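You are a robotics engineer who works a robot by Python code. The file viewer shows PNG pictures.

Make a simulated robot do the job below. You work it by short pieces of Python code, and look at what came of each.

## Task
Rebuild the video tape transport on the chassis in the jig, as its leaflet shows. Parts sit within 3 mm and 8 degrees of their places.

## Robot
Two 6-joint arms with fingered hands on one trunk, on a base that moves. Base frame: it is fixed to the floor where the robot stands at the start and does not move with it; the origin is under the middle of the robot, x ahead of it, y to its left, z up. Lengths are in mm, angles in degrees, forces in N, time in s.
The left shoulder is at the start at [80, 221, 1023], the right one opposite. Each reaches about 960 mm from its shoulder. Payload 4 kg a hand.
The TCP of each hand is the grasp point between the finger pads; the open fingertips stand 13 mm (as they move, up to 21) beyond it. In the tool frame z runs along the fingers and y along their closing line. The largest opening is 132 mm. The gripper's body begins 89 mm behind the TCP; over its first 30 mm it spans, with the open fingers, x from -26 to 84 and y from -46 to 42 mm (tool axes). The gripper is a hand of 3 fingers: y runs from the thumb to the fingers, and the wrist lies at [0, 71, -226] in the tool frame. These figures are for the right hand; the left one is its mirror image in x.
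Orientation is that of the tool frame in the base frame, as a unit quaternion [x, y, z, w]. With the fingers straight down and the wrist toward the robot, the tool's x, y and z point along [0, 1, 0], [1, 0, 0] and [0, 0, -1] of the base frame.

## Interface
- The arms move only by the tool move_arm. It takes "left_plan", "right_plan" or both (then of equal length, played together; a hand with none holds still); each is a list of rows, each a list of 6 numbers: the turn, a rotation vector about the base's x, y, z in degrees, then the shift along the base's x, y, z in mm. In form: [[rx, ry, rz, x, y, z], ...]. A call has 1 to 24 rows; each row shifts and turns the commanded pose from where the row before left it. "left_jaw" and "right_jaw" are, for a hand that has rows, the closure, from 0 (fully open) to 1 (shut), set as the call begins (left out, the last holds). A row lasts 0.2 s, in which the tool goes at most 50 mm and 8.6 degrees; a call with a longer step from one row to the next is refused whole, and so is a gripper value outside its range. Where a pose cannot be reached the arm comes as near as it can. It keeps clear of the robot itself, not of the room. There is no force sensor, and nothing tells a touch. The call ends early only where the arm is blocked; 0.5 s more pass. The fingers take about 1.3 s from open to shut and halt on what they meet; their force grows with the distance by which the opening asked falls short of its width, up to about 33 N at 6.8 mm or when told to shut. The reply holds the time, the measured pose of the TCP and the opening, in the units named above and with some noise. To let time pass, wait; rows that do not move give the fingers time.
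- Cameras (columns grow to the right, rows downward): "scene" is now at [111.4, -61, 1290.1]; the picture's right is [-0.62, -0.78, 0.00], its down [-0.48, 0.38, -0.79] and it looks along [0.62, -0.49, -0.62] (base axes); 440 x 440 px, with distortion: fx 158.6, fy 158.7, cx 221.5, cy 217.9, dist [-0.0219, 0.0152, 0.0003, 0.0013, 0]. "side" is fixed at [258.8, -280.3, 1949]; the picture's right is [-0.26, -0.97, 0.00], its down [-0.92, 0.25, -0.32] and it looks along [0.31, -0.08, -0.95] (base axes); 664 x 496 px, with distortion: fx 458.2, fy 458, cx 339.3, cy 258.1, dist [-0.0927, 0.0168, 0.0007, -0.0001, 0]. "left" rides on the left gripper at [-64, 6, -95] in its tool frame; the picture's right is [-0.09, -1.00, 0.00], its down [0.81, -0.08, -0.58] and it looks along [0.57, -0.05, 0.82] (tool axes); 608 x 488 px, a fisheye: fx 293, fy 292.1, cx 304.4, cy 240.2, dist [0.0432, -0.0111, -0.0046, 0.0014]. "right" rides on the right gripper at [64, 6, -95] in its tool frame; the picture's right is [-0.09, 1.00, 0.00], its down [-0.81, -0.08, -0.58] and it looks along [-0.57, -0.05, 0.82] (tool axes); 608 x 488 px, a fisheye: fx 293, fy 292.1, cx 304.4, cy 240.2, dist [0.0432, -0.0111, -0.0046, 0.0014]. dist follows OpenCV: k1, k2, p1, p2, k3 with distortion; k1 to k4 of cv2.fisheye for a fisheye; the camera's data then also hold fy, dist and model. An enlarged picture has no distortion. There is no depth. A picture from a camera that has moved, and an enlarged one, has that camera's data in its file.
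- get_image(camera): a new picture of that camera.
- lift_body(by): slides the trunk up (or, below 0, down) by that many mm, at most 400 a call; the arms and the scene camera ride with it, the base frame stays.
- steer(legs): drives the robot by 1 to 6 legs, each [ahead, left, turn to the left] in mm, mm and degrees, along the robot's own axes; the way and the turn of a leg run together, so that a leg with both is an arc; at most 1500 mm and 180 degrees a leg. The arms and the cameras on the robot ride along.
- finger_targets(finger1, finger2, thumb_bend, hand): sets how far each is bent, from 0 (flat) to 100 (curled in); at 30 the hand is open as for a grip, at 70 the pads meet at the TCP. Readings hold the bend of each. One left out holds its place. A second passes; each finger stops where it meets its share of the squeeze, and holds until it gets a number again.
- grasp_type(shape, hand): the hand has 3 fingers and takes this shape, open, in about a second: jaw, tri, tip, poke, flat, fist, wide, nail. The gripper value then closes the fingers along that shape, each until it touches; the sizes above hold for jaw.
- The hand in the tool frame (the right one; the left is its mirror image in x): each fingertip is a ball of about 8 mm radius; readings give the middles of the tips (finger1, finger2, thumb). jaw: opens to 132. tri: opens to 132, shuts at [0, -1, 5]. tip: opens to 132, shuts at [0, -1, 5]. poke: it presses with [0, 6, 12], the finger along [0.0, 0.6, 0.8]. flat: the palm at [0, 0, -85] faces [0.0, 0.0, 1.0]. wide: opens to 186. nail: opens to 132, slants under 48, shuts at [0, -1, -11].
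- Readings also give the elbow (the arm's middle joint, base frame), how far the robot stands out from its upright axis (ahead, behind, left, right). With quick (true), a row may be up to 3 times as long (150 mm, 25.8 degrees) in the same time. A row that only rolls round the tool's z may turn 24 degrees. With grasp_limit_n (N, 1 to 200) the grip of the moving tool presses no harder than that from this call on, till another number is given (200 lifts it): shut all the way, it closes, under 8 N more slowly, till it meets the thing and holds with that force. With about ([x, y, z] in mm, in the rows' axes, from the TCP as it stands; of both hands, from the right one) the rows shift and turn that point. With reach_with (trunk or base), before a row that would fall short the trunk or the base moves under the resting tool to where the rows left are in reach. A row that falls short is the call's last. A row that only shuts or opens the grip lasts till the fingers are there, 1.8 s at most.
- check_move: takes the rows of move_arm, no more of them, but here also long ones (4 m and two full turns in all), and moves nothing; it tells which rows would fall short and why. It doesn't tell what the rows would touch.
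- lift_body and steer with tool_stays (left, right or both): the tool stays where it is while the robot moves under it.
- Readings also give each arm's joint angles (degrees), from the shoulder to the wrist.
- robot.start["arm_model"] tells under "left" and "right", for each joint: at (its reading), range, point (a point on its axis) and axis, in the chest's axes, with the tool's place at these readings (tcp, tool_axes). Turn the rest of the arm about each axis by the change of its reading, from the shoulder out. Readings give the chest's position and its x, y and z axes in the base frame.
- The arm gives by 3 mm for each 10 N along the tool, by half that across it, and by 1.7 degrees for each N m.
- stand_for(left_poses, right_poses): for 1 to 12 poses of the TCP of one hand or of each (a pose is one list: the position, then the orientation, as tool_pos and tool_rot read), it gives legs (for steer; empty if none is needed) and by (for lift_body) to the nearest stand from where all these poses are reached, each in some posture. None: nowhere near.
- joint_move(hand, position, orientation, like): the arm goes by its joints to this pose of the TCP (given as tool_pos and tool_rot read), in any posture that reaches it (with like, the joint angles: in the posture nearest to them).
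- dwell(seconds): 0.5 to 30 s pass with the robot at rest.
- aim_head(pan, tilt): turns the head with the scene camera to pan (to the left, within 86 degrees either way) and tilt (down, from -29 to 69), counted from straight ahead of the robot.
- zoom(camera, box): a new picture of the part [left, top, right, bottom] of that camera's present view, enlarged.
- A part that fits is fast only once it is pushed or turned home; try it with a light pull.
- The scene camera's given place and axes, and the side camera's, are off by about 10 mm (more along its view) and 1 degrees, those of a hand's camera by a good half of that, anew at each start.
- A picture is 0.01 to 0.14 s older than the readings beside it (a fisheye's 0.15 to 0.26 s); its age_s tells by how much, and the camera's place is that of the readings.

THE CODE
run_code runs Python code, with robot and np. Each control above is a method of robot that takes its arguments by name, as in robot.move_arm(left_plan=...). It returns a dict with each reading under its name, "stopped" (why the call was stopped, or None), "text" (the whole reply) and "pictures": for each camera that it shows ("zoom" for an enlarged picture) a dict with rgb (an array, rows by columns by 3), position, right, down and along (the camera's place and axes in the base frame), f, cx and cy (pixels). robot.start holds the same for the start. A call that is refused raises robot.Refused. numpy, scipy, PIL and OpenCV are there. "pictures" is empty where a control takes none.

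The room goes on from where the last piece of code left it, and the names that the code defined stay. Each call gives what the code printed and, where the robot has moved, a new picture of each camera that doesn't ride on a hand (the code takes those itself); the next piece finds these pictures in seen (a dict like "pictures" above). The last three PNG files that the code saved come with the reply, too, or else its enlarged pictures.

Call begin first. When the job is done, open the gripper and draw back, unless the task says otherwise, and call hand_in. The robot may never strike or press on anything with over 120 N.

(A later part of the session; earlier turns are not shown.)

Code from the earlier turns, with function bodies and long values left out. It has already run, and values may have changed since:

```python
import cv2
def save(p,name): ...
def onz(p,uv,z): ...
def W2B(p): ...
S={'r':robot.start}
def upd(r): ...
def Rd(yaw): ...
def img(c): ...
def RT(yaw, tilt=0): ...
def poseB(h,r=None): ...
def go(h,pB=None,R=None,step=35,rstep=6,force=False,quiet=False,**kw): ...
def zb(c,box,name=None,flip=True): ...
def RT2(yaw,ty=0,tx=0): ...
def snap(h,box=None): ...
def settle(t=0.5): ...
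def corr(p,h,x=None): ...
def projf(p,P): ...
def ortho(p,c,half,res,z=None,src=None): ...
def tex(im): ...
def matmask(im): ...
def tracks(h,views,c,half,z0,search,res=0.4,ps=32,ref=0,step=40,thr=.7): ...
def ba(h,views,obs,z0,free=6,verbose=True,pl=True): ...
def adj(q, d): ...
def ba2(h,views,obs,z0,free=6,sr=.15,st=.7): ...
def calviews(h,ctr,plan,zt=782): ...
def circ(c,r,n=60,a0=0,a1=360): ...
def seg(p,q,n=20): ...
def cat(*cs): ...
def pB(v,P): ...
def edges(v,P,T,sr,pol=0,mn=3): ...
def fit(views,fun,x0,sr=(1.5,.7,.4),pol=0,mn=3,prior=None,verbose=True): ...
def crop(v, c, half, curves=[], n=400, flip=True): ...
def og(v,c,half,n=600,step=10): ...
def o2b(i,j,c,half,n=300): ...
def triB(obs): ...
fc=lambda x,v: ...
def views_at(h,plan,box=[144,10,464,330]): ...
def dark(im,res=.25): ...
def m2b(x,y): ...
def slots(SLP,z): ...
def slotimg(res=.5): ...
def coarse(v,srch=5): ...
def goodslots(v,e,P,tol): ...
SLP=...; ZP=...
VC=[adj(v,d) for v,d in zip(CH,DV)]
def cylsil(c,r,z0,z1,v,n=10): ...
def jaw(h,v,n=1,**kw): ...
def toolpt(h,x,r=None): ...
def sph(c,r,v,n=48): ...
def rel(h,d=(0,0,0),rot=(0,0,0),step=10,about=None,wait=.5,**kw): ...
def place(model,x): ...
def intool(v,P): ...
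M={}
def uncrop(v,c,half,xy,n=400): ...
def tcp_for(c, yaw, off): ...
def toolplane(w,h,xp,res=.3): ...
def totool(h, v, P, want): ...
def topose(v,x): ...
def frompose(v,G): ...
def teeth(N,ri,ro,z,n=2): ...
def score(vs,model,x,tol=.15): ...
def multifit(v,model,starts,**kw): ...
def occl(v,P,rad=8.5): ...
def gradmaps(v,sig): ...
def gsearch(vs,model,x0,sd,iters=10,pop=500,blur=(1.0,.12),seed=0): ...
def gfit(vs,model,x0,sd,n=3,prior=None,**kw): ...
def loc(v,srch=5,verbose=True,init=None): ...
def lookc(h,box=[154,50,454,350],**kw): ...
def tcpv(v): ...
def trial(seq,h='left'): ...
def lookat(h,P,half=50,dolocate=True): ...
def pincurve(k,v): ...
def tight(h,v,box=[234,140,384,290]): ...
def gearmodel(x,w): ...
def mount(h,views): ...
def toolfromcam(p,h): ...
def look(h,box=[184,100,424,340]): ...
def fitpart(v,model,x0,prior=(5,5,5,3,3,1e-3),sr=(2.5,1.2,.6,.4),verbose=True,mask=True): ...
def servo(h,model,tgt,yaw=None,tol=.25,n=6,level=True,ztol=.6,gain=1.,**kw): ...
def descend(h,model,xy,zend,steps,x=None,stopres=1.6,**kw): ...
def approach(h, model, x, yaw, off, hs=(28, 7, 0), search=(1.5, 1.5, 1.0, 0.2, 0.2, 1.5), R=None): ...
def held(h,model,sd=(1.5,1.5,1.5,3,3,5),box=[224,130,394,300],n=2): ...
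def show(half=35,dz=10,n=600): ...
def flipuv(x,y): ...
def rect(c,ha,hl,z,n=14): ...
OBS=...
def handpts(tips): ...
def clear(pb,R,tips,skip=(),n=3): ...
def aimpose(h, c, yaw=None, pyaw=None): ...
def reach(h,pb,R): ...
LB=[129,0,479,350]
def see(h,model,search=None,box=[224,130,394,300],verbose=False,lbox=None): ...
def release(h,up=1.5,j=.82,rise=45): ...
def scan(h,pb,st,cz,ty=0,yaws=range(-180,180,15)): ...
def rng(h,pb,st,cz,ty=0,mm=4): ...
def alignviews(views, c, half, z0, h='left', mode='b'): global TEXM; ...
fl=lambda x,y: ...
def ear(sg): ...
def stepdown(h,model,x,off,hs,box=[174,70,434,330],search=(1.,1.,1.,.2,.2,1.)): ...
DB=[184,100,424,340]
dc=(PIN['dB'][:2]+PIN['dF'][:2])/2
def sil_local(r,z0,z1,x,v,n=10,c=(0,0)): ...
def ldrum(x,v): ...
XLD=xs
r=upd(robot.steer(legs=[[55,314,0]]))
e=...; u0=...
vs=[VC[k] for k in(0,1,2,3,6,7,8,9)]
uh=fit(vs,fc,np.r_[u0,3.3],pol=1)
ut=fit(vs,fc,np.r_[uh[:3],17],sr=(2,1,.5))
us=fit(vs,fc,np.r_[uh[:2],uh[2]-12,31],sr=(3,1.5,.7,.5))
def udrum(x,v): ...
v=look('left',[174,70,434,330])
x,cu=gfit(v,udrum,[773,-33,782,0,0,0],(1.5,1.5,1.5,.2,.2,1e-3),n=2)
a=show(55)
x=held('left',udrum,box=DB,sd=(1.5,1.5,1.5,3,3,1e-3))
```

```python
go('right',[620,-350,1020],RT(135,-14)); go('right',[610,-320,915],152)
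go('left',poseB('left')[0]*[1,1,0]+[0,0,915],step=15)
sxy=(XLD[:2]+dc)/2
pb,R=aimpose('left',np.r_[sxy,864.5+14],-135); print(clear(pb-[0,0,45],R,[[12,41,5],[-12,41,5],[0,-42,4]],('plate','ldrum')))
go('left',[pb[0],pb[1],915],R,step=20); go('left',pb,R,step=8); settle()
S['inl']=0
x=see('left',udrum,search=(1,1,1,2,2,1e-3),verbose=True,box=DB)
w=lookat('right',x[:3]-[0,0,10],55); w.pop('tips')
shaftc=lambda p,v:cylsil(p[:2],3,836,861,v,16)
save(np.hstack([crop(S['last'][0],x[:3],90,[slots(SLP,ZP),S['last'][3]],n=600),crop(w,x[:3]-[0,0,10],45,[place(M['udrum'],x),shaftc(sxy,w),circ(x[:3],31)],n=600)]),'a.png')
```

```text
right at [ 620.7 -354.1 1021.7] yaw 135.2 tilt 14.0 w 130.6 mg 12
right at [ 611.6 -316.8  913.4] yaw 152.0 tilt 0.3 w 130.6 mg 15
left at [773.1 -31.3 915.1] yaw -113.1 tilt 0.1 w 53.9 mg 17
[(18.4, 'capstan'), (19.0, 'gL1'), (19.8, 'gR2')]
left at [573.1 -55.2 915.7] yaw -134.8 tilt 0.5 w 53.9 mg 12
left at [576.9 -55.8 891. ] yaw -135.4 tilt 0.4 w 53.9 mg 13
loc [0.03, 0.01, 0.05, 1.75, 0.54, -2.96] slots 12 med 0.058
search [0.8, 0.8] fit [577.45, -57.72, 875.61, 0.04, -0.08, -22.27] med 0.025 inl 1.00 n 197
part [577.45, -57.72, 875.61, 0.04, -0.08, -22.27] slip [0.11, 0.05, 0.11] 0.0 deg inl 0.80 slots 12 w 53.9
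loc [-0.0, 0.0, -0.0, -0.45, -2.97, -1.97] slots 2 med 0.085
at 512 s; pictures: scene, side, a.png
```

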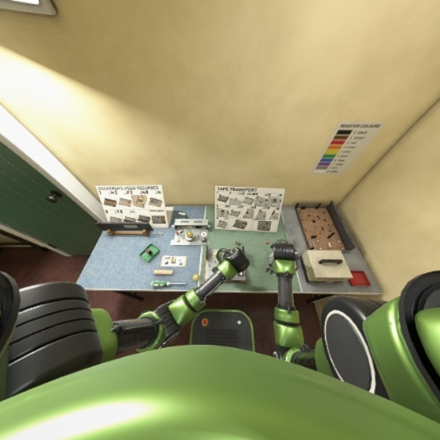

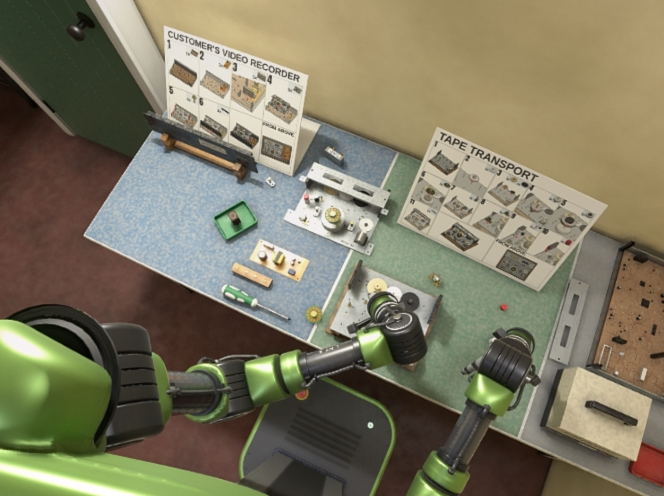

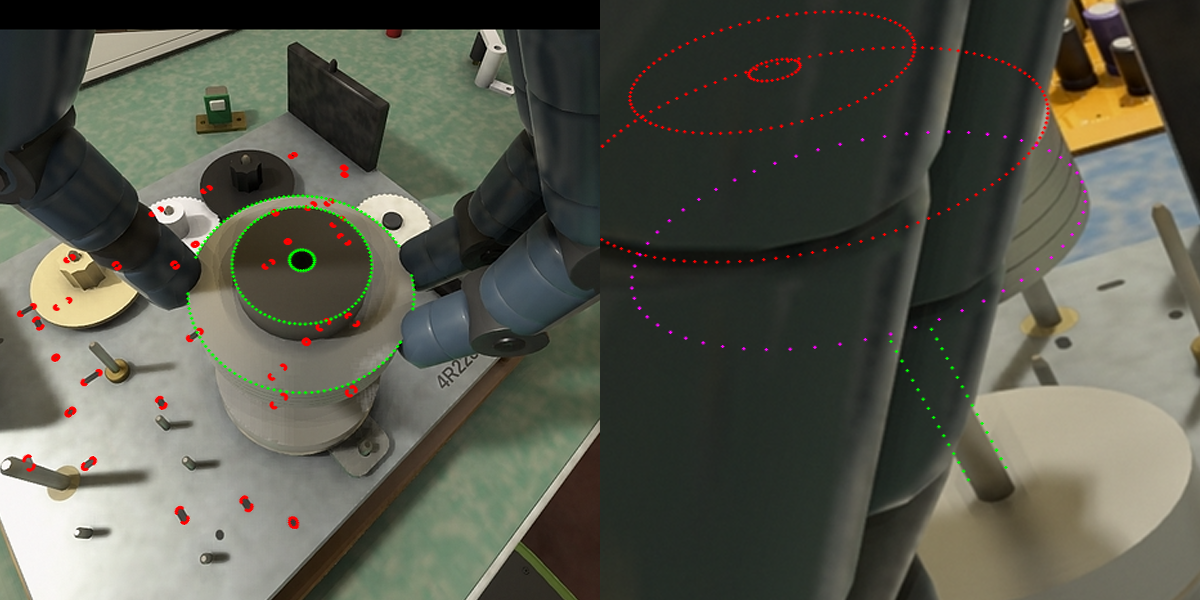

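```python
x=servo('left',udrum,np.r_[sxy,864.5+3],gain=.55,tol=.45,ztol=1.2,n=4,box=DB)
x=descend('left',udrum,sxy,833.4-1.8,[3,2.5,2.5,4,5,5,5,4,2.5,2,2],x,box=DB)
save(show(55),'a.png')
```

```text
part [577.45, -57.72, 875.61, 0.04, -0.08, -22.27] slip [-0.0, -0.0, -0.0] 0.0 deg inl 0.80 slots 12 w 53.9
part [576.24, -56.82, 867.17, -0.38, -0.4, -22.26] slip [0.04, -0.16, -0.09] 0.5 deg inl 0.79 slots 13 w 53.9
part [577.15, -56.69, 863.77, -0.38, -0.33, -22.24] slip [-0.0, 0.0, -0.0] 0.0 deg inl 0.80 slots 15 w 53.9
   lag -0.40  off [0.74 0.4 ]
part [576.78, -57.02, 861.83, 0.0, 0.0, -22.24] slip [-0.13, -0.02, -0.09] 0.5 deg inl 0.82 slots 14 w 53.9
   lag 0.16  off [0.36 0.07]
part [575.92, -57.08, 858.88, -0.45, -0.42, -22.26] slip [0.15, -0.04, 0.08] 0.6 deg inl 0.83 slots 14 w 53.9
   lag -0.29  off [-0.49  0.01]
part [576.34, -56.77, 854.63, -0.45, -0.41, -22.24] slip [-0.01, 0.04, 0.02] 0.1 deg inl 0.83 slots 15 w 53.9
   lag -0.54  off [-0.07  0.32]
part [577.44, -56.96, 850.29, -0.17, -0.03, -22.27] slip [-0.2, 0.06, -0.03] 0.5 deg inl 0.84 slots 16 w 53.9
   lag 0.12  off [1.03 0.12]
part [577.42, -56.54, 845.17, -0.38, -0.3, -22.25] slip [0.18, 0.03, -0.0] 0.4 deg inl 0.84 slots 16 w 53.9
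   lag 0.00  off [1.01 0.55]
part [576.92, -57.06, 840.68, -0.48, -0.36, -22.24] slip [0.01, -0.08, 0.02] 0.1 deg inl 0.83 slots 16 w 53.9
   lag 0.51  off [0.51 0.03]
part [576.06, -56.77, 836.23, -0.22, -0.12, -22.25] slip [-0.02, -0.0, 0.06] 0.3 deg inl 0.81 slots 16 w 53.9
   lag 0.06  off [-0.36  0.31]
part [575.97, -56.8, 834.43, -0.02, -0.02, -22.25] slip [-0.02, 0.01, -0.14] 0.2 deg inl 0.81 slots 16 w 53.9
   lag 0.76  off [-0.44  0.29]
part [576.48, -57.23, 834.29, -0.01, -0.05, -22.26] slip [-0.16, -0.09, -0.38] 0.0 deg inl 0.81 slots 16 w 53.9
   lag 2.62  off [ 0.06 -0.14]
   resistance
at 528 s; pictures: scene, side, a.png
```

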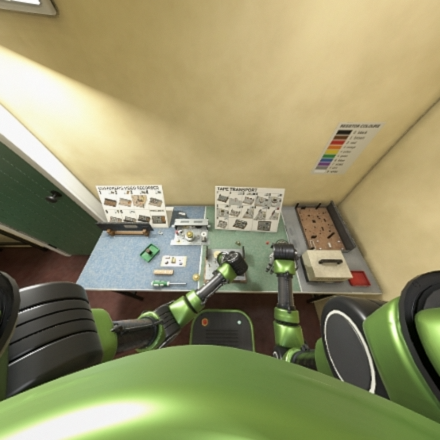

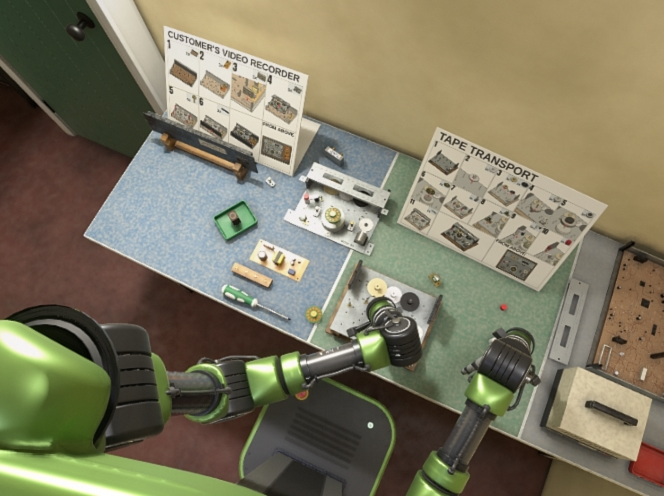

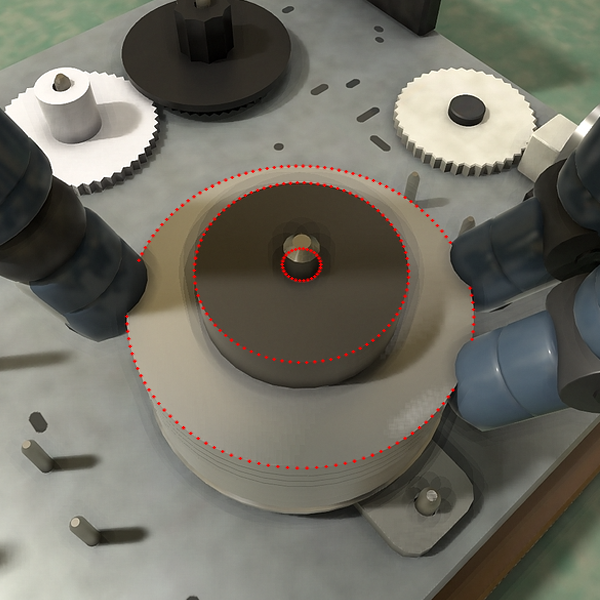

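```python
release('left',2.4,.46,rise=50)
v=lookc('left',LB); xs,cu=gfit(v,udrum,x,(.5,.5,.5,1,1,1e-3),n=1); a=crop(v,x[:3]+[0,0,8],60,[cu],n=600); XUD=xs
OBS['ldrum']=('c',dc,31,846); OBS['uhub']=('c',dc,18,856)
go('left',poseB('left')[0]*[1,1,0]+[0,0,920]); jaw('left',.7)
sp=W2B(onz(VC[6],flipuv(253,450),796)); print(sp)
SV=[]
for pb,yaw in [((sp[0]+10,sp[1]+20,905),-135),((sp[0]-12,sp[1]+5,865),-110),((sp[0]+25,sp[1]+10,865),-125),((sp[0],sp[1]+20,865),-165)]:
    go('left',pb,yaw); settle(); SV.append(look('left',[184,40,424,280]))
save(np.hstack([a,crop(SV[1],sp,40,[sp],n=600)]),'a.png')
```

```text
loc [-0.01, 0.01, 0.08, 0.81, -0.94, -1.84] slots 19 med 0.061
search [0.825] fit [576.48, -57.67, 834.42, -0.06, -0.16, -22.26] med 0.034 inl 0.94 n 233
left at [575.5 -55.  920.3] yaw -135.3 tilt 0.6 w 70.6 mg 12
[545.96 109.26 796.  ]
left at [556.5 128.9 905.4] yaw -135.0 tilt 0.5 w 39.7 mg 14
left at [534.  114.8 864.9] yaw -109.7 tilt 0.3 w 39.7 mg 15
left at [569.8 117.6 864.6] yaw -125.0 tilt 0.6 w 39.7 mg 19
left at [546.8 131.  866.9] yaw -164.9 tilt 0.4 w 39.7 mg 30
at 543 s; pictures: scene, side, a.png
```

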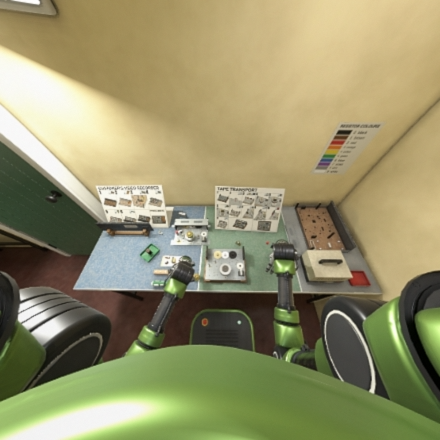

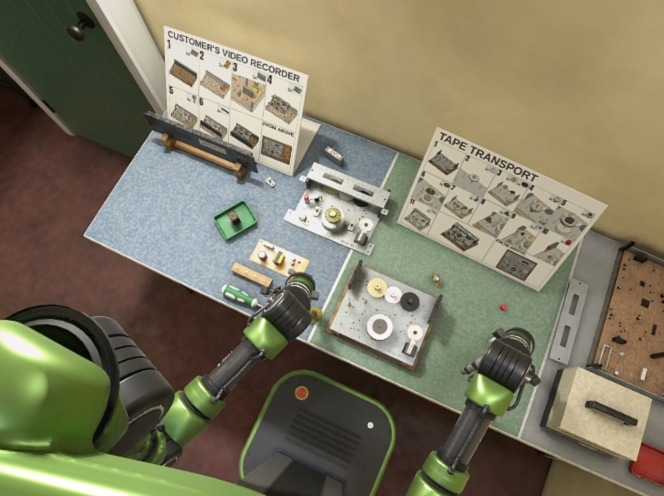

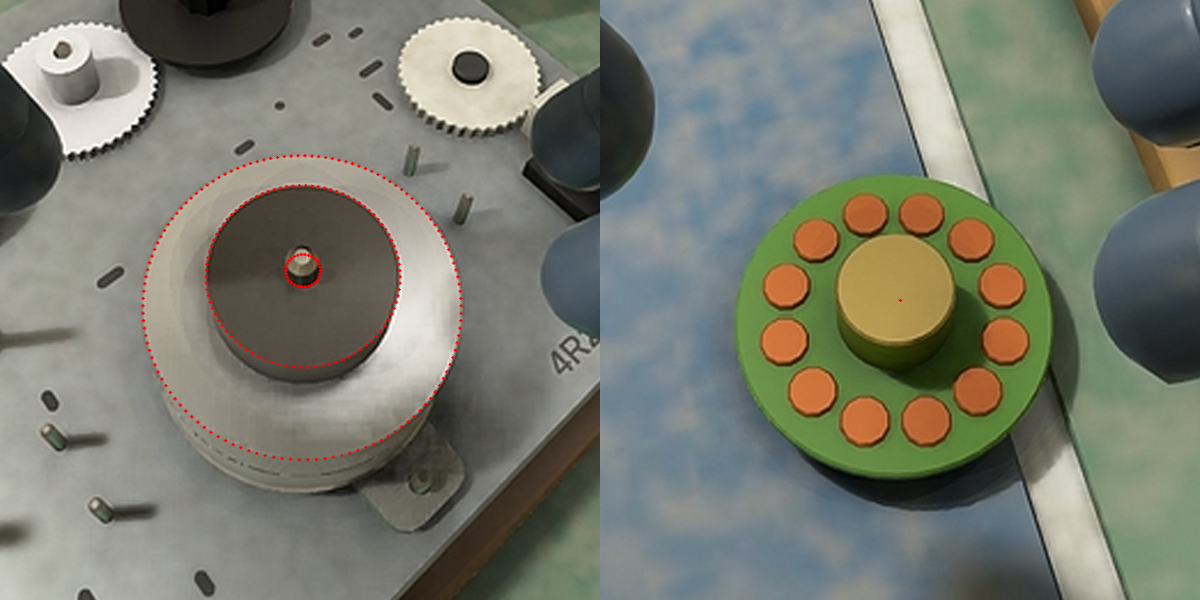

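```python
SA=alignviews(SV,(545,150),55,782)
c0=W2B(onz(SV[1],uncrop(SV[1],sp,40,(296,289),600),799))
sh=fit(SA,fc,np.r_[c0,7.7],sr=(3,2,1,.5)); sd_=fit(SA,fc,np.r_[sh[:2],sh[2]-11,22],sr=(3,2,1,.5))
def coils(R,r,z,ph=0,n=14): return cat(*[circ([R*np.cos(t),R*np.sin(t),z],r,n) for t in np.radians(ph+30*np.arange(12))])
q=W2B(onz(SA[1],uncrop(SV[1],sp,40,(401,286),600),sd_[2]+1.5))-sh[:3]; ph=np.degrees(np.arctan2(q[1],q[0]))%30; print(np.hypot(*q[:2]),ph)
co=fit(SA,lambda p,v:place(coils(p[0],p[1],p[2],p[3]),np.r_[sh[:2],0,0,0,0]),[15.7,3.1,sd_[2]+1.5,ph],sr=(1,.6,.4))
go('left',[sh[0]+75,sh[1]+75,850],-130); settle(); vv=look('left',[184,0,424,240])
go('left',[sh[0]-25,sh[1]+95,835],-165); settle(); vv=look('left',[234,230,394,390])
save(np.hstack([crop(SA[2],sh[:3]-[0,0,8],30,[fc(sh,0),fc(sd_,0),place(coils(*co),np.r_[sh[:2],0,0,0,0])],n=600),crop(vv,sh[:3]-[0,0,8],30,[fc(sh,0),fc(sd_,0)],n=600)]),'a.png')
```

```text
align 446 0.010455472068046407 [[0.9, -0.0, 0.4], [-0.1, -0.2, -0.1], [-1.0, 0.3, -0.0], [0.1, -0.1, -0.5]]
fit [546.56, 109.6, 798.78, 7.58] med 0.036 inl 0.93 n 214
fit [546.67, 109.79, 789.46, 21.76] med 0.076 inl 0.80 n 235
15.150644809535654 28.531448648165096
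fit [15.48, 2.93, 790.42, 30.24] med 0.038 inl 0.97 n 672
left at [621.9 184.2 850.4] yaw -129.9 tilt 0.1 w 39.7 mg 31
left at [521.8 204.9 834.1] yaw -165.1 tilt 0.4 w 39.7 mg 13
at 548 s; pictures: scene, side, a.png
```

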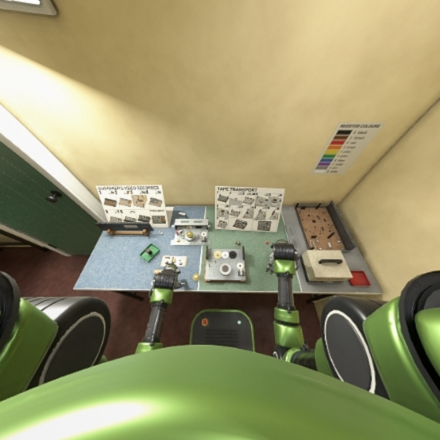

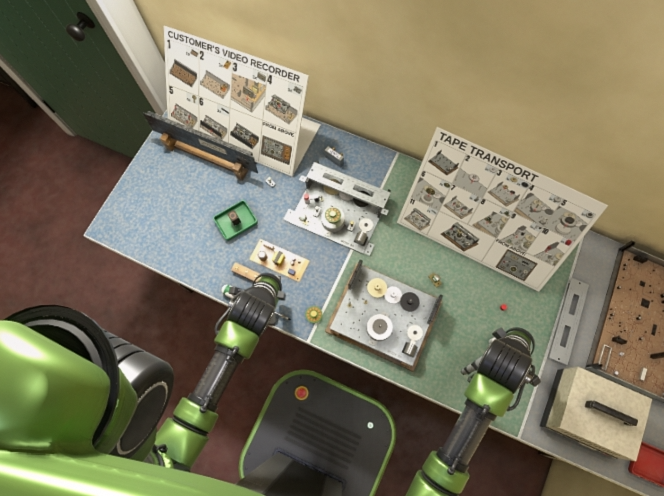

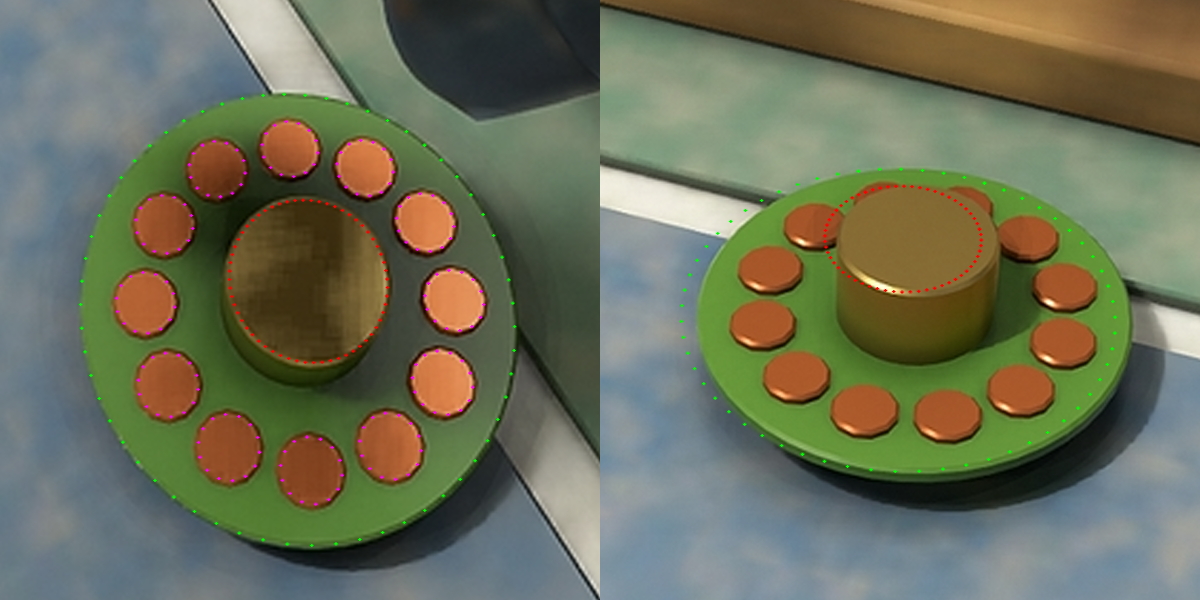

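```python
M['stator']=cat(circ([0,0,16.8],7.6,50),circ([0,0,7.45],21.8,110),coils(15.48,2.93,8.42,0,14))
def stator(x,v):
    m=M['stator']; P=place(m,x)[0]; o=W2B(v['position']); k=np.ones(len(P),bool)
    for zz in(11,14,16.8):
        s=(x[2]+zz-P[:,2])/(o[2]-P[:,2]); Q=P+(o-P)*s[:,None]; k&=(m[0][:,2]>15)|(np.linalg.norm(Q[:,:2]-x[:2],axis=1)>8.6)
    return m[0][k],m[1][k]
OBS['jig']=('b',(520,715),(-175,66),795)
xs_=np.r_[sh[:2],782,0,0,co[3]]
print(clear(xs_[:3]+[0,0,22],RT(-150),[[12,21,5],[-12,21,5],[0,-22,4]]))
jaw('left',.81); go('left',[sh[0],sh[1]+20,860],-150); go('left',tcp_for(xs_[:3],-150,[0,2,55]),-150); settle()
v=look('left'); x,cu=gfit(v,stator,xs_,(1.5,1.5,1.5,.2,.2,3),n=2); S['last']=(v,v,x,cu)
x=stepdown('left',stator,x,[0,2,21.7],[15,4,0],box=[204,110,404,310]); a=show()
jaw('left',1,grasp_limit_n=5); settle(); jaw('left',1,grasp_limit_n=8); settle()
x=held('left',stator); b_=show()
save(np.hstack([a,b_]),'a.png')
```

```text
[(13.5, 'jig'), (17.6, 'plate'), (44.0, 'h1')]
left at [545.4 128.9 859.7] yaw -150.0 tilt 0.1 w 24.8 mg 29
left at [547.8 110.7 836.6] yaw -150.1 tilt 0.1 w 24.8 mg 37
search [0.902, 0.902] fit [545.46, 109.87, 782.62, 0.19, 0.16, 30.21] med 0.055 inl 0.93 n 296
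search [0.901] fit [546.65, 109.18, 783.6, 0.42, 0.48, 30.25] med 0.066 inl 0.96 n 276
   in tool [ 0.25  2.29 36.49]
search [0.872] fit [546.31, 109.32, 784.09, 0.43, 0.53, 30.16] med 0.064 inl 0.97 n 228
   in tool [-0.01  2.48 25.71]
search [0.834] fit [545.94, 110.16, 782.54, 0.42, 0.54, 30.16] med 0.068 inl 0.97 n 218
   in tool [-0.18  2.29 22.23]
search [0.682, 0.681] fit [546.91, 111.31, 783.23, 0.85, 0.46, 33.15] med 0.040 inl 0.97 n 109
   in tool [-1.06  1.07 21.73] w 4.2 [[-11.2, 9.3, 4.9], [11.6, 9.0, 5.5], [-0.4, -11.7, 4.4]]
at 559 s; pictures: scene, side, a.png
```

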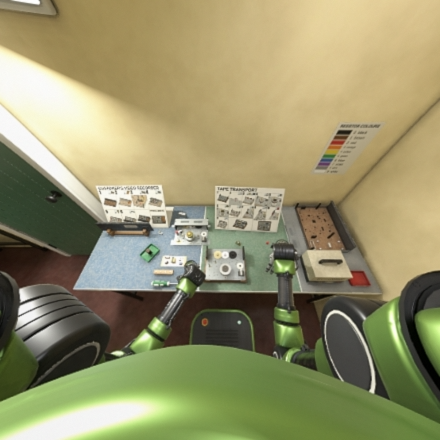

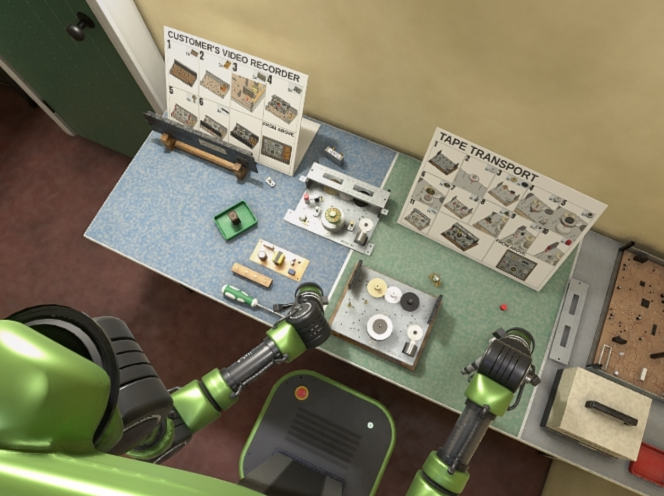

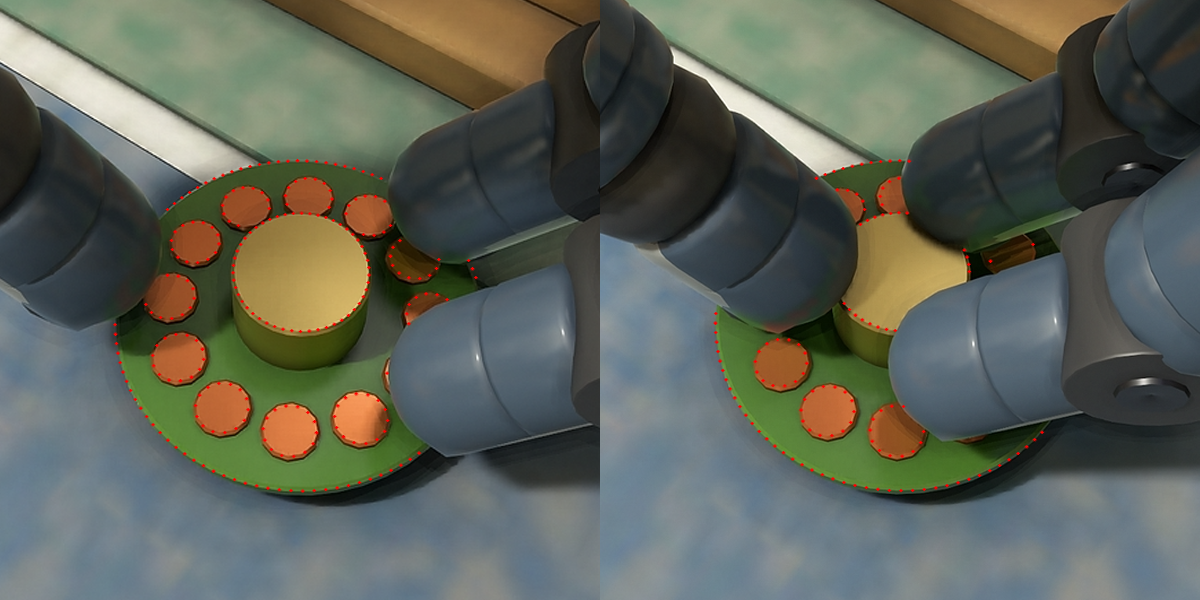

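```python
rel('left',[0,0,6],step=2); x=held('left',stator); settle(2); x=held('left',stator)
rel('left',[0,0,10],step=4); x=held('left',stator)
save(show(),'a.png')
```

```text
search [0.657, 0.657] fit [547.55, 110.06, 785.63, -4.38, 7.91, 32.87] med 0.039 inl 0.96 n 110
   in tool [-1.04  1.5  25.73] w 0.5 [[-11.9, 6.0, 4.9], [12.8, 5.5, 4.1], [-0.2, -8.3, 2.3]]
search [0.698, 0.698] fit [547.58, 110.03, 785.49, -4.27, 7.61, 32.87] med 0.035 inl 0.97 n 109
   in tool [-1.    1.49 25.87] w 0.5 [[-11.9, 6.0, 4.9], [12.8, 5.5, 4.1], [-0.2, -8.3, 2.3]]
search [0.698, 0.697] fit [546.38, 109.79, 795.57, -6.33, 8.18, 33.17] med 0.032 inl 0.99 n 103
   in tool [-0.54  1.45 25.89] w 0.5 [[-11.9, 6.0, 4.9], [12.8, 5.5, 4.1], [-0.2, -8.3, 2.3]]
at 564 s; pictures: scene, side, a.png
```

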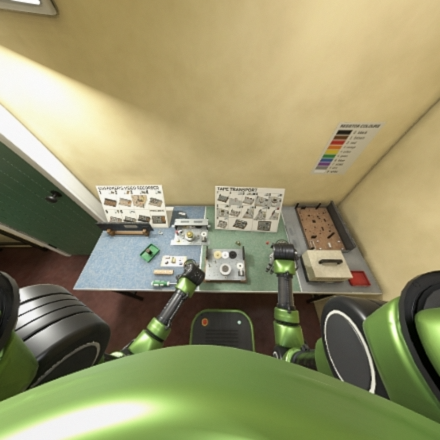

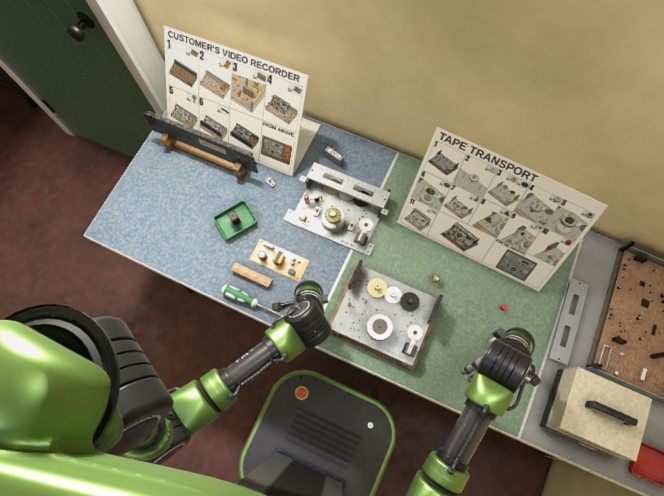

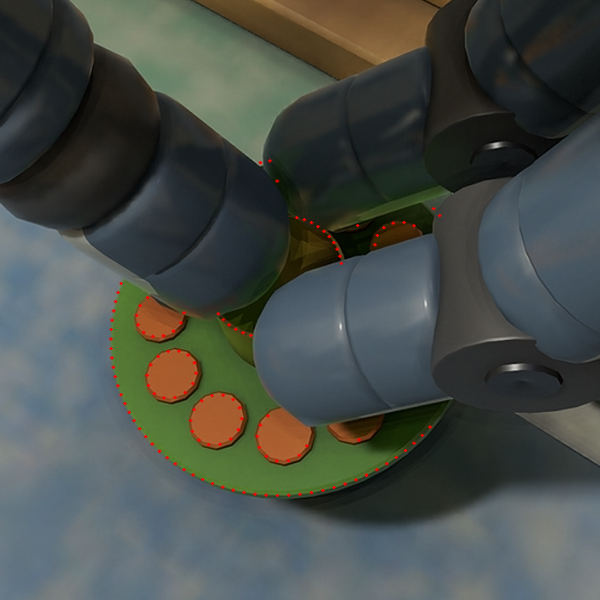

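```python
rel('left',[0,0,-12.5],step=2.5); x=held('left',stator)
jaw('left',.8); rel('left',[0,0,18],step=5)
v=look('left'); x,cu=gfit(v,stator,np.r_[x[:2],783,0,0,x[5]],(2,2,1.5,1,1,6),n=2); S['last']=(v,v,x,cu); a=show()
upd(robot.grasp_type(shape='nail',hand='left')); r=jaw('left',.68); settle(); print(r['left_gripper_width'],r['left_fingertips'])
w=corr(img('left'),'left'); save(np.hstack([toolplane(w,'left',-21),toolplane(w,'left',-9)]),'b.png')
v=look('left',[154,90,454,390])
save(np.hstack([a,v['rgb'][::-1,::-1][:600]]),'a.png')
```

```text
search [0.687, 0.687] fit [545.06, 109.43, 786.03, -3.96, 6.51, 33.57] med 0.033 inl 1.00 n 100
   in tool [-1.22  1.71 24.49] w 1.1 [[-11.5, 7.7, 4.7], [12.8, 5.5, 4.1], [-0.5, -6.8, 2.9]]
search [0.924, 0.923] fit [545.13, 109.99, 783.82, 0.43, 0.37, 33.22] med 0.053 inl 0.94 n 287
42.1 [[-11.8, 28.8, -10.2], [11.7, 28.5, -10.6], [-0.5, -30.4, -12.1]]
at 573 s; pictures: scene, side, b.png, a.png
```

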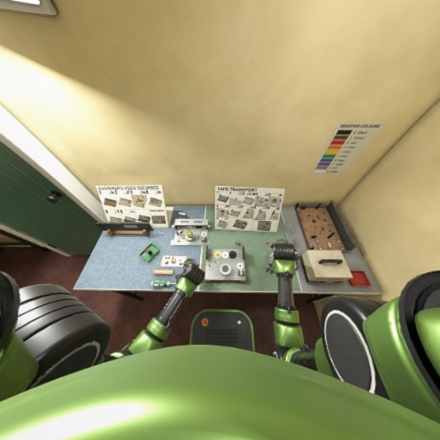

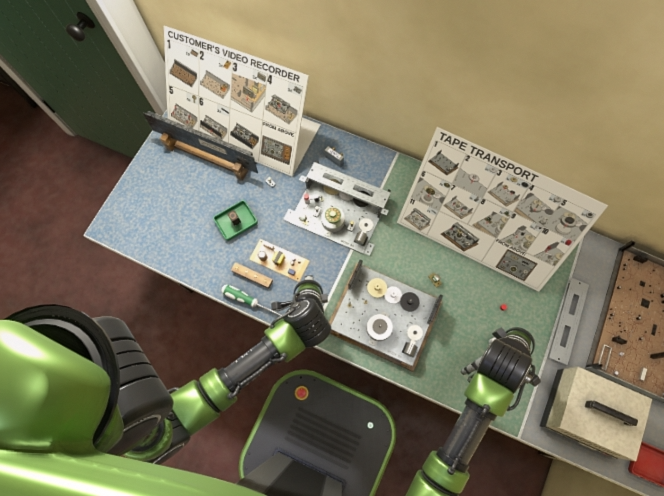

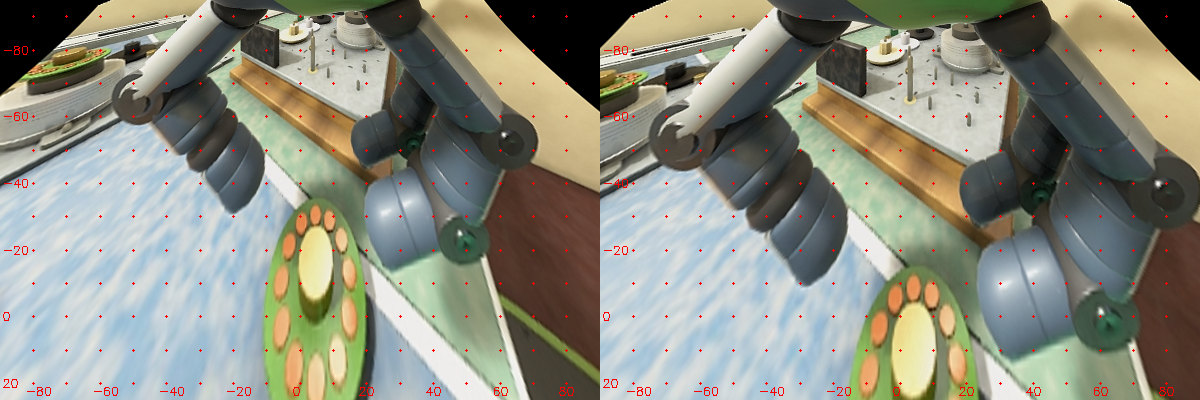

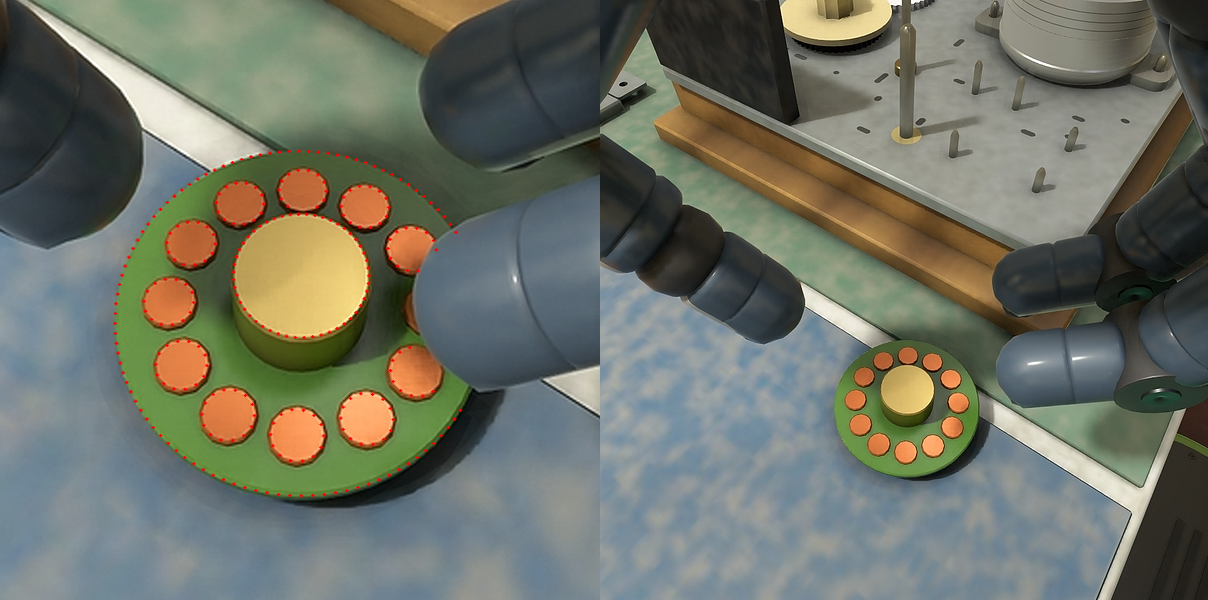

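```python
XS=x.copy()
go('left',[550,110,900],-150); go('left',[620,-30,940],-185)
go('right',[625,-270,950],RT(158,-28)); settle()
def profile(hv,h,xp,y0=-45,y1=45,z0=-35,z1=20,res=.1):
    v=look(h); p,R=v['tool']; w=lookat(hv,W2B(p+R.apply([0,0,-5])),62,False)
    ys=np.arange(y0,y1,res); zs=np.arange(z0,z1,res); Y,Zz=np.meshgrid(ys,zs); P=p+R.apply(np.stack([np.full(Y.size,xp),Y.ravel(),Zz.ravel()],1)); uv=projf(w,P).reshape(Y.shape+(2,)).astype(np.float32)
    im=cv2.remap(w['rgb'],uv[...,0],uv[...,1],cv2.INTER_CUBIC); im=(255*(im/255.)**.7).astype(np.uint8)
    for y in range(y0+5,y1,5):
        for z in range(z0+5,z1,5): cv2.circle(im,(int((y-y0)/res),int((z-z0)/res)),1,(255,0,0),-1)
    for t in S['r'][h+'_fingertips']: cv2.circle(im,(int((t[1]-y0)/res),int((t[2]-z0)/res)),int(8/res),(0,255,0),1)
    print('view dir in tool',R.inv().apply(w['position']-p).round(0),S['r'][h+'_fingertips']); return im
a=profile('right','left',6)
upd(robot.grasp_type(shape='jaw',hand='left')); jaw('left',.68); settle(); b_=profile('right','left',6)
save(np.vstack([a,b_]),'a.png')
```

```text
left at [550.5 109.2 899.2] yaw -150.1 tilt 0.3 w 42.4 mg 27
left at [618.9 -30.2 940.1] yaw 175.0 tilt 0.4 w 42.4 mg 24
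right at [ 624.5 -269.8  950.4] yaw 157.9 tilt 27.7 w 130.6 mg 2
view dir in tool [334.   8. -63.] [[-11.8, 28.8, -10.2], [11.7, 28.5, -10.6], [0.6, -31.0, -11.4]]
view dir in tool [334.   8. -63.] [[-11.9, 29.3, 4.9], [11.5, 28.4, 4.6], [0.4, -30.0, 3.9]]
at 581 s; pictures: scene, side, a.png
```

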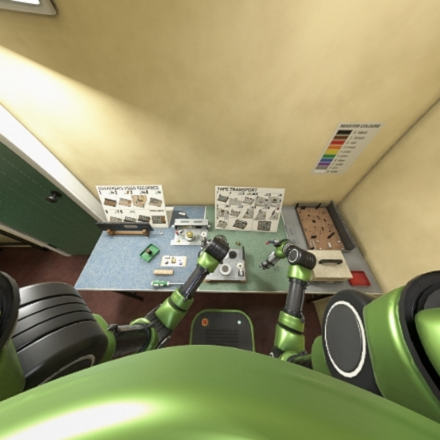

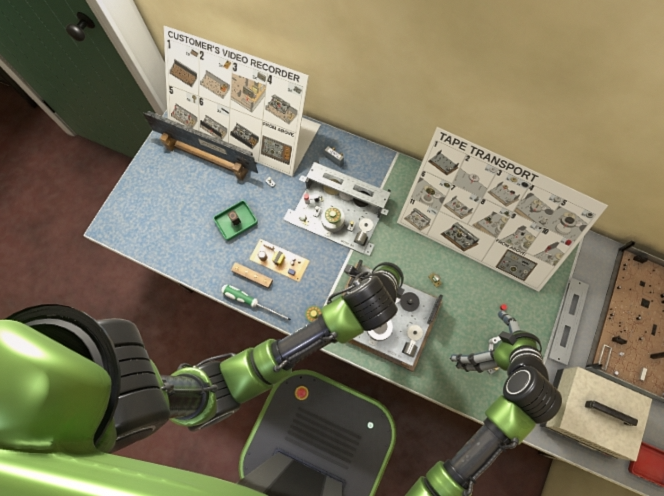

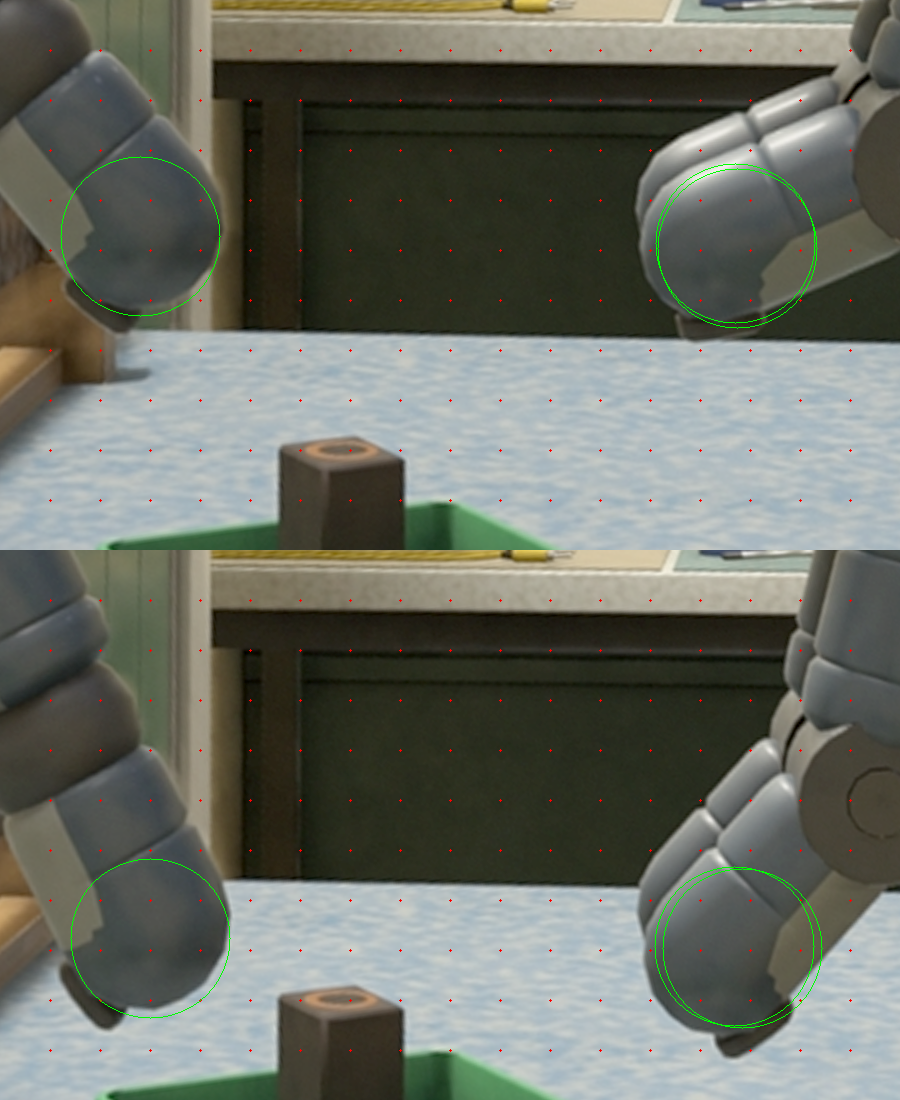

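```python
go('right',[600,-320,930],150)
go('left',[560,100,920],-155); upd(robot.grasp_type(shape='nail',hand='left')); r=jaw('left',.62); print(r['left_gripper_width'],r['left_fingertips'])
print(clear(XS[:3]+[0,0,0],RT(-170),[[12,34,-9],[-12,34,-9],[0,-35,-9]]))
go('left',tcp_for(XS[:3],-170,[0,0,45]),-170); settle()
NB=[184,120,424,360]
v=look('left',NB); x,cu=gfit(v,stator,XS,(1.5,1.5,1.5,.2,.2,3),n=2); S['last']=(v,v,x,cu)
x=stepdown('left',stator,x,[0,0.3,0],[18,6,2],box=NB)
save(show(50),'a.png')
```

```text
right at [ 599.1 -319.8  931.1] yaw 149.7 tilt 0.3 w 130.6 mg 5
left at [558.4  98.  920.6] yaw -154.9 tilt 0.6 w 42.9 mg 24
50.3 [[-12.1, 31.8, -8.3], [13.2, 31.7, -9.6], [0.7, -31.2, -10.8]]
[(18.0, 'jig'), (30.6, 'plate'), (58.9, 'h1')]
left at [546.5 111.9 828.3] yaw -170.1 tilt 0.3 w 49.9 mg 28
search [0.945, 0.945] fit [547.07, 111.28, 783.18, 0.7, -0.07, 33.48] med 0.057 inl 0.94 n 327
search [0.908] fit [545.02, 110.26, 782.89, 0.23, 0.52, 33.35] med 0.070 inl 0.92 n 304
   in tool [ 0.    0.92 17.9 ]
search [0.887] fit [546.66, 110.43, 782.59, 0.13, 0.42, 33.69] med 0.075 inl 0.89 n 282
   in tool [-0.02 -0.58  6.49]
search [0.866] fit [547.39, 108.84, 782.86, 0.22, 0.38, 33.69] med 0.060 inl 0.92 n 269
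   in tool [-0.33  0.41  1.21]
at 594 s; pictures: scene, side, a.png
```

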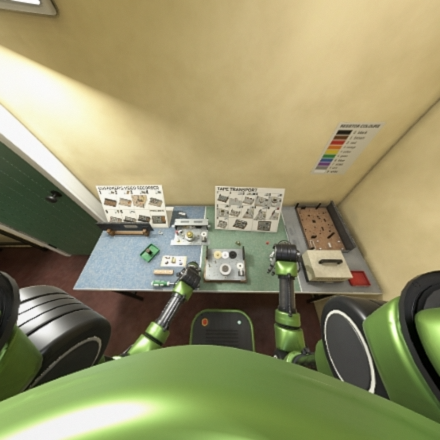

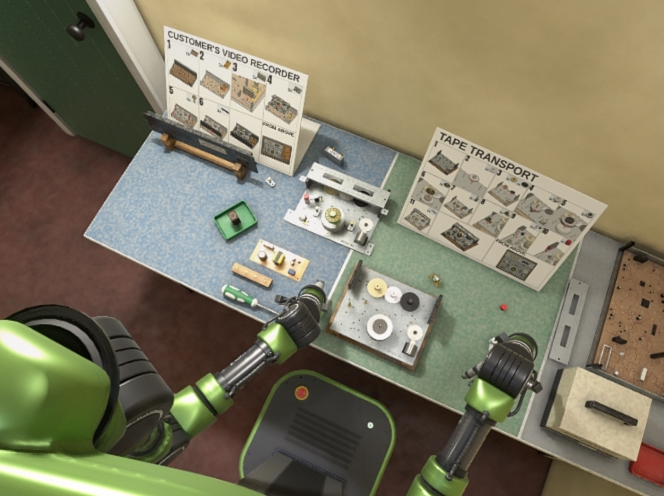

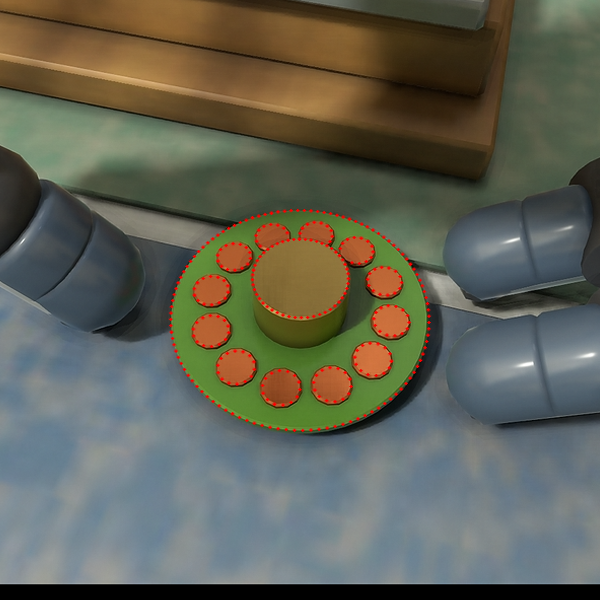

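```python
r=jaw('left',.665); print(r['left_gripper_width'],r['left_fingertips'])
rel('left',[0,0,-3.6],step=1.2); x=held('left',stator,box=NB,n=1); a=show(45)
jaw('left',1,grasp_limit_n=5); settle(); x=held('left',stator,box=NB,n=1)
rel('left',[0,0,6],step=3); x=held('left',stator,box=NB,sd=(2,2,2.5,5,5,5)); settle(2); x=held('left',stator,box=NB,n=1)
save(np.hstack([a,show(45)]),'a.png')
```

```text
43.0 [[-12.4, 30.3, -9.8], [11.9, 30.0, -11.1], [0.4, -30.4, -11.3]]
search [0.852] fit [546.41, 109.29, 782.82, 0.17, 0.44, 33.68] med 0.069 inl 0.90 n 257
   in tool [-0.24 -0.28 -2.17] w 43.6 [[-12.4, 30.3, -9.8], [11.9, 30.0, -11.1], [0.4, -30.4, -11.3]]
search [0.808] fit [546.02, 109.07, 782.74, 0.01, 0.89, 34.68] med 0.071 inl 0.94 n 234
   in tool [-0.18 -0.07 -1.6 ] w 35.4 [[-12.2, 25.9, -11.3], [11.8, 26.2, -11.0], [0.3, -25.7, -12.9]]
search [0.825, 0.825] fit [546.51, 109.69, 783.63, -1.37, 3.79, 35.01] med 0.081 inl 0.91 n 233
   in tool [ 0.1  -0.77  2.12] w 30.3 [[-12.5, 22.1, -11.5], [12.1, 23.3, -10.7], [-0.1, -23.8, -12.5]]
search [0.836] fit [546.71, 109.73, 783.63, -1.28, 3.78, 35.1] med 0.072 inl 0.90 n 237
   in tool [ 0.09 -0.97  2.13] w 30.2 [[-11.3, 23.9, -11.4], [12.1, 23.3, -10.7], [-0.1, -22.8, -13.0]]
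at 602 s; pictures: scene, side, a.png
```

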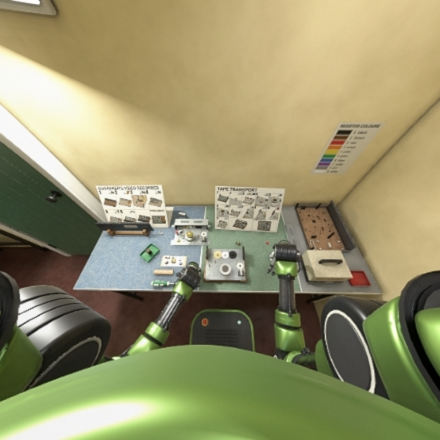

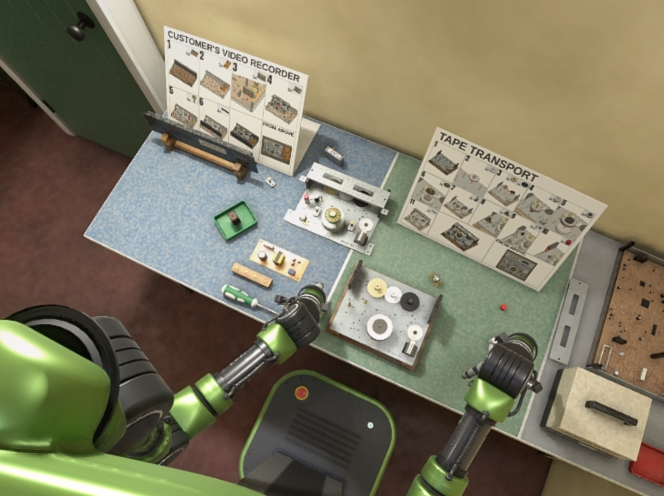

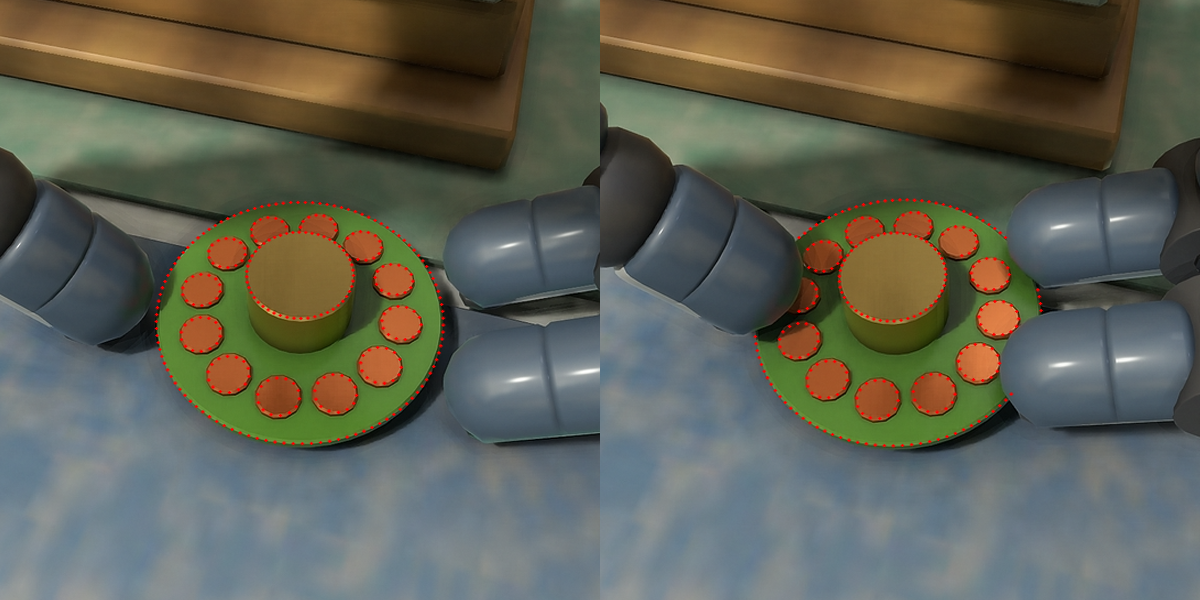

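```python
rel('left',[0,0,5],step=2.5); x=held('left',stator,box=NB,sd=(1,1,2,3,3,3),n=1)
for i in range(2):
    upd(robot.move_arm(left_plan=[[0,0,0,0,0,8],[0,0,0,0,0,-8],[0,0,0,10,0,0],[0,0,0,-10,0,0]])); settle(1.5); x=held('left',stator,box=NB,sd=(1,1,2,3,3,3),n=1)
save(show(45),'a.png')
```

```text
search [0.83] fit [547.79, 110.41, 790.28, -0.87, 2.11, 35.04] med 0.070 inl 0.92 n 244
   in tool [ 0.08 -0.57  2.33] w 30.0 [[-11.9, 23.1, -10.0], [12.3, 23.9, -10.9], [-0.1, -22.8, -13.0]]
search [0.826] fit [547.93, 110.27, 790.35, -0.7, 2.42, 35.13] med 0.076 inl 0.90 n 229
   in tool [ 0.06 -0.81  2.46] w 29.7 [[-11.9, 21.4, -9.4], [11.7, 22.6, -9.8], [0.5, -24.4, -12.1]]
search [0.833] fit [548.38, 110.36, 790.34, -0.46, 2.76, 35.17] med 0.073 inl 0.94 n 237
   in tool [-0.02 -0.99  2.46] w 29.7 [[-11.9, 21.4, -9.4], [11.7, 22.6, -9.8], [0.5, -24.4, -12.1]]
at 609 s; pictures: scene, side, a.png
```

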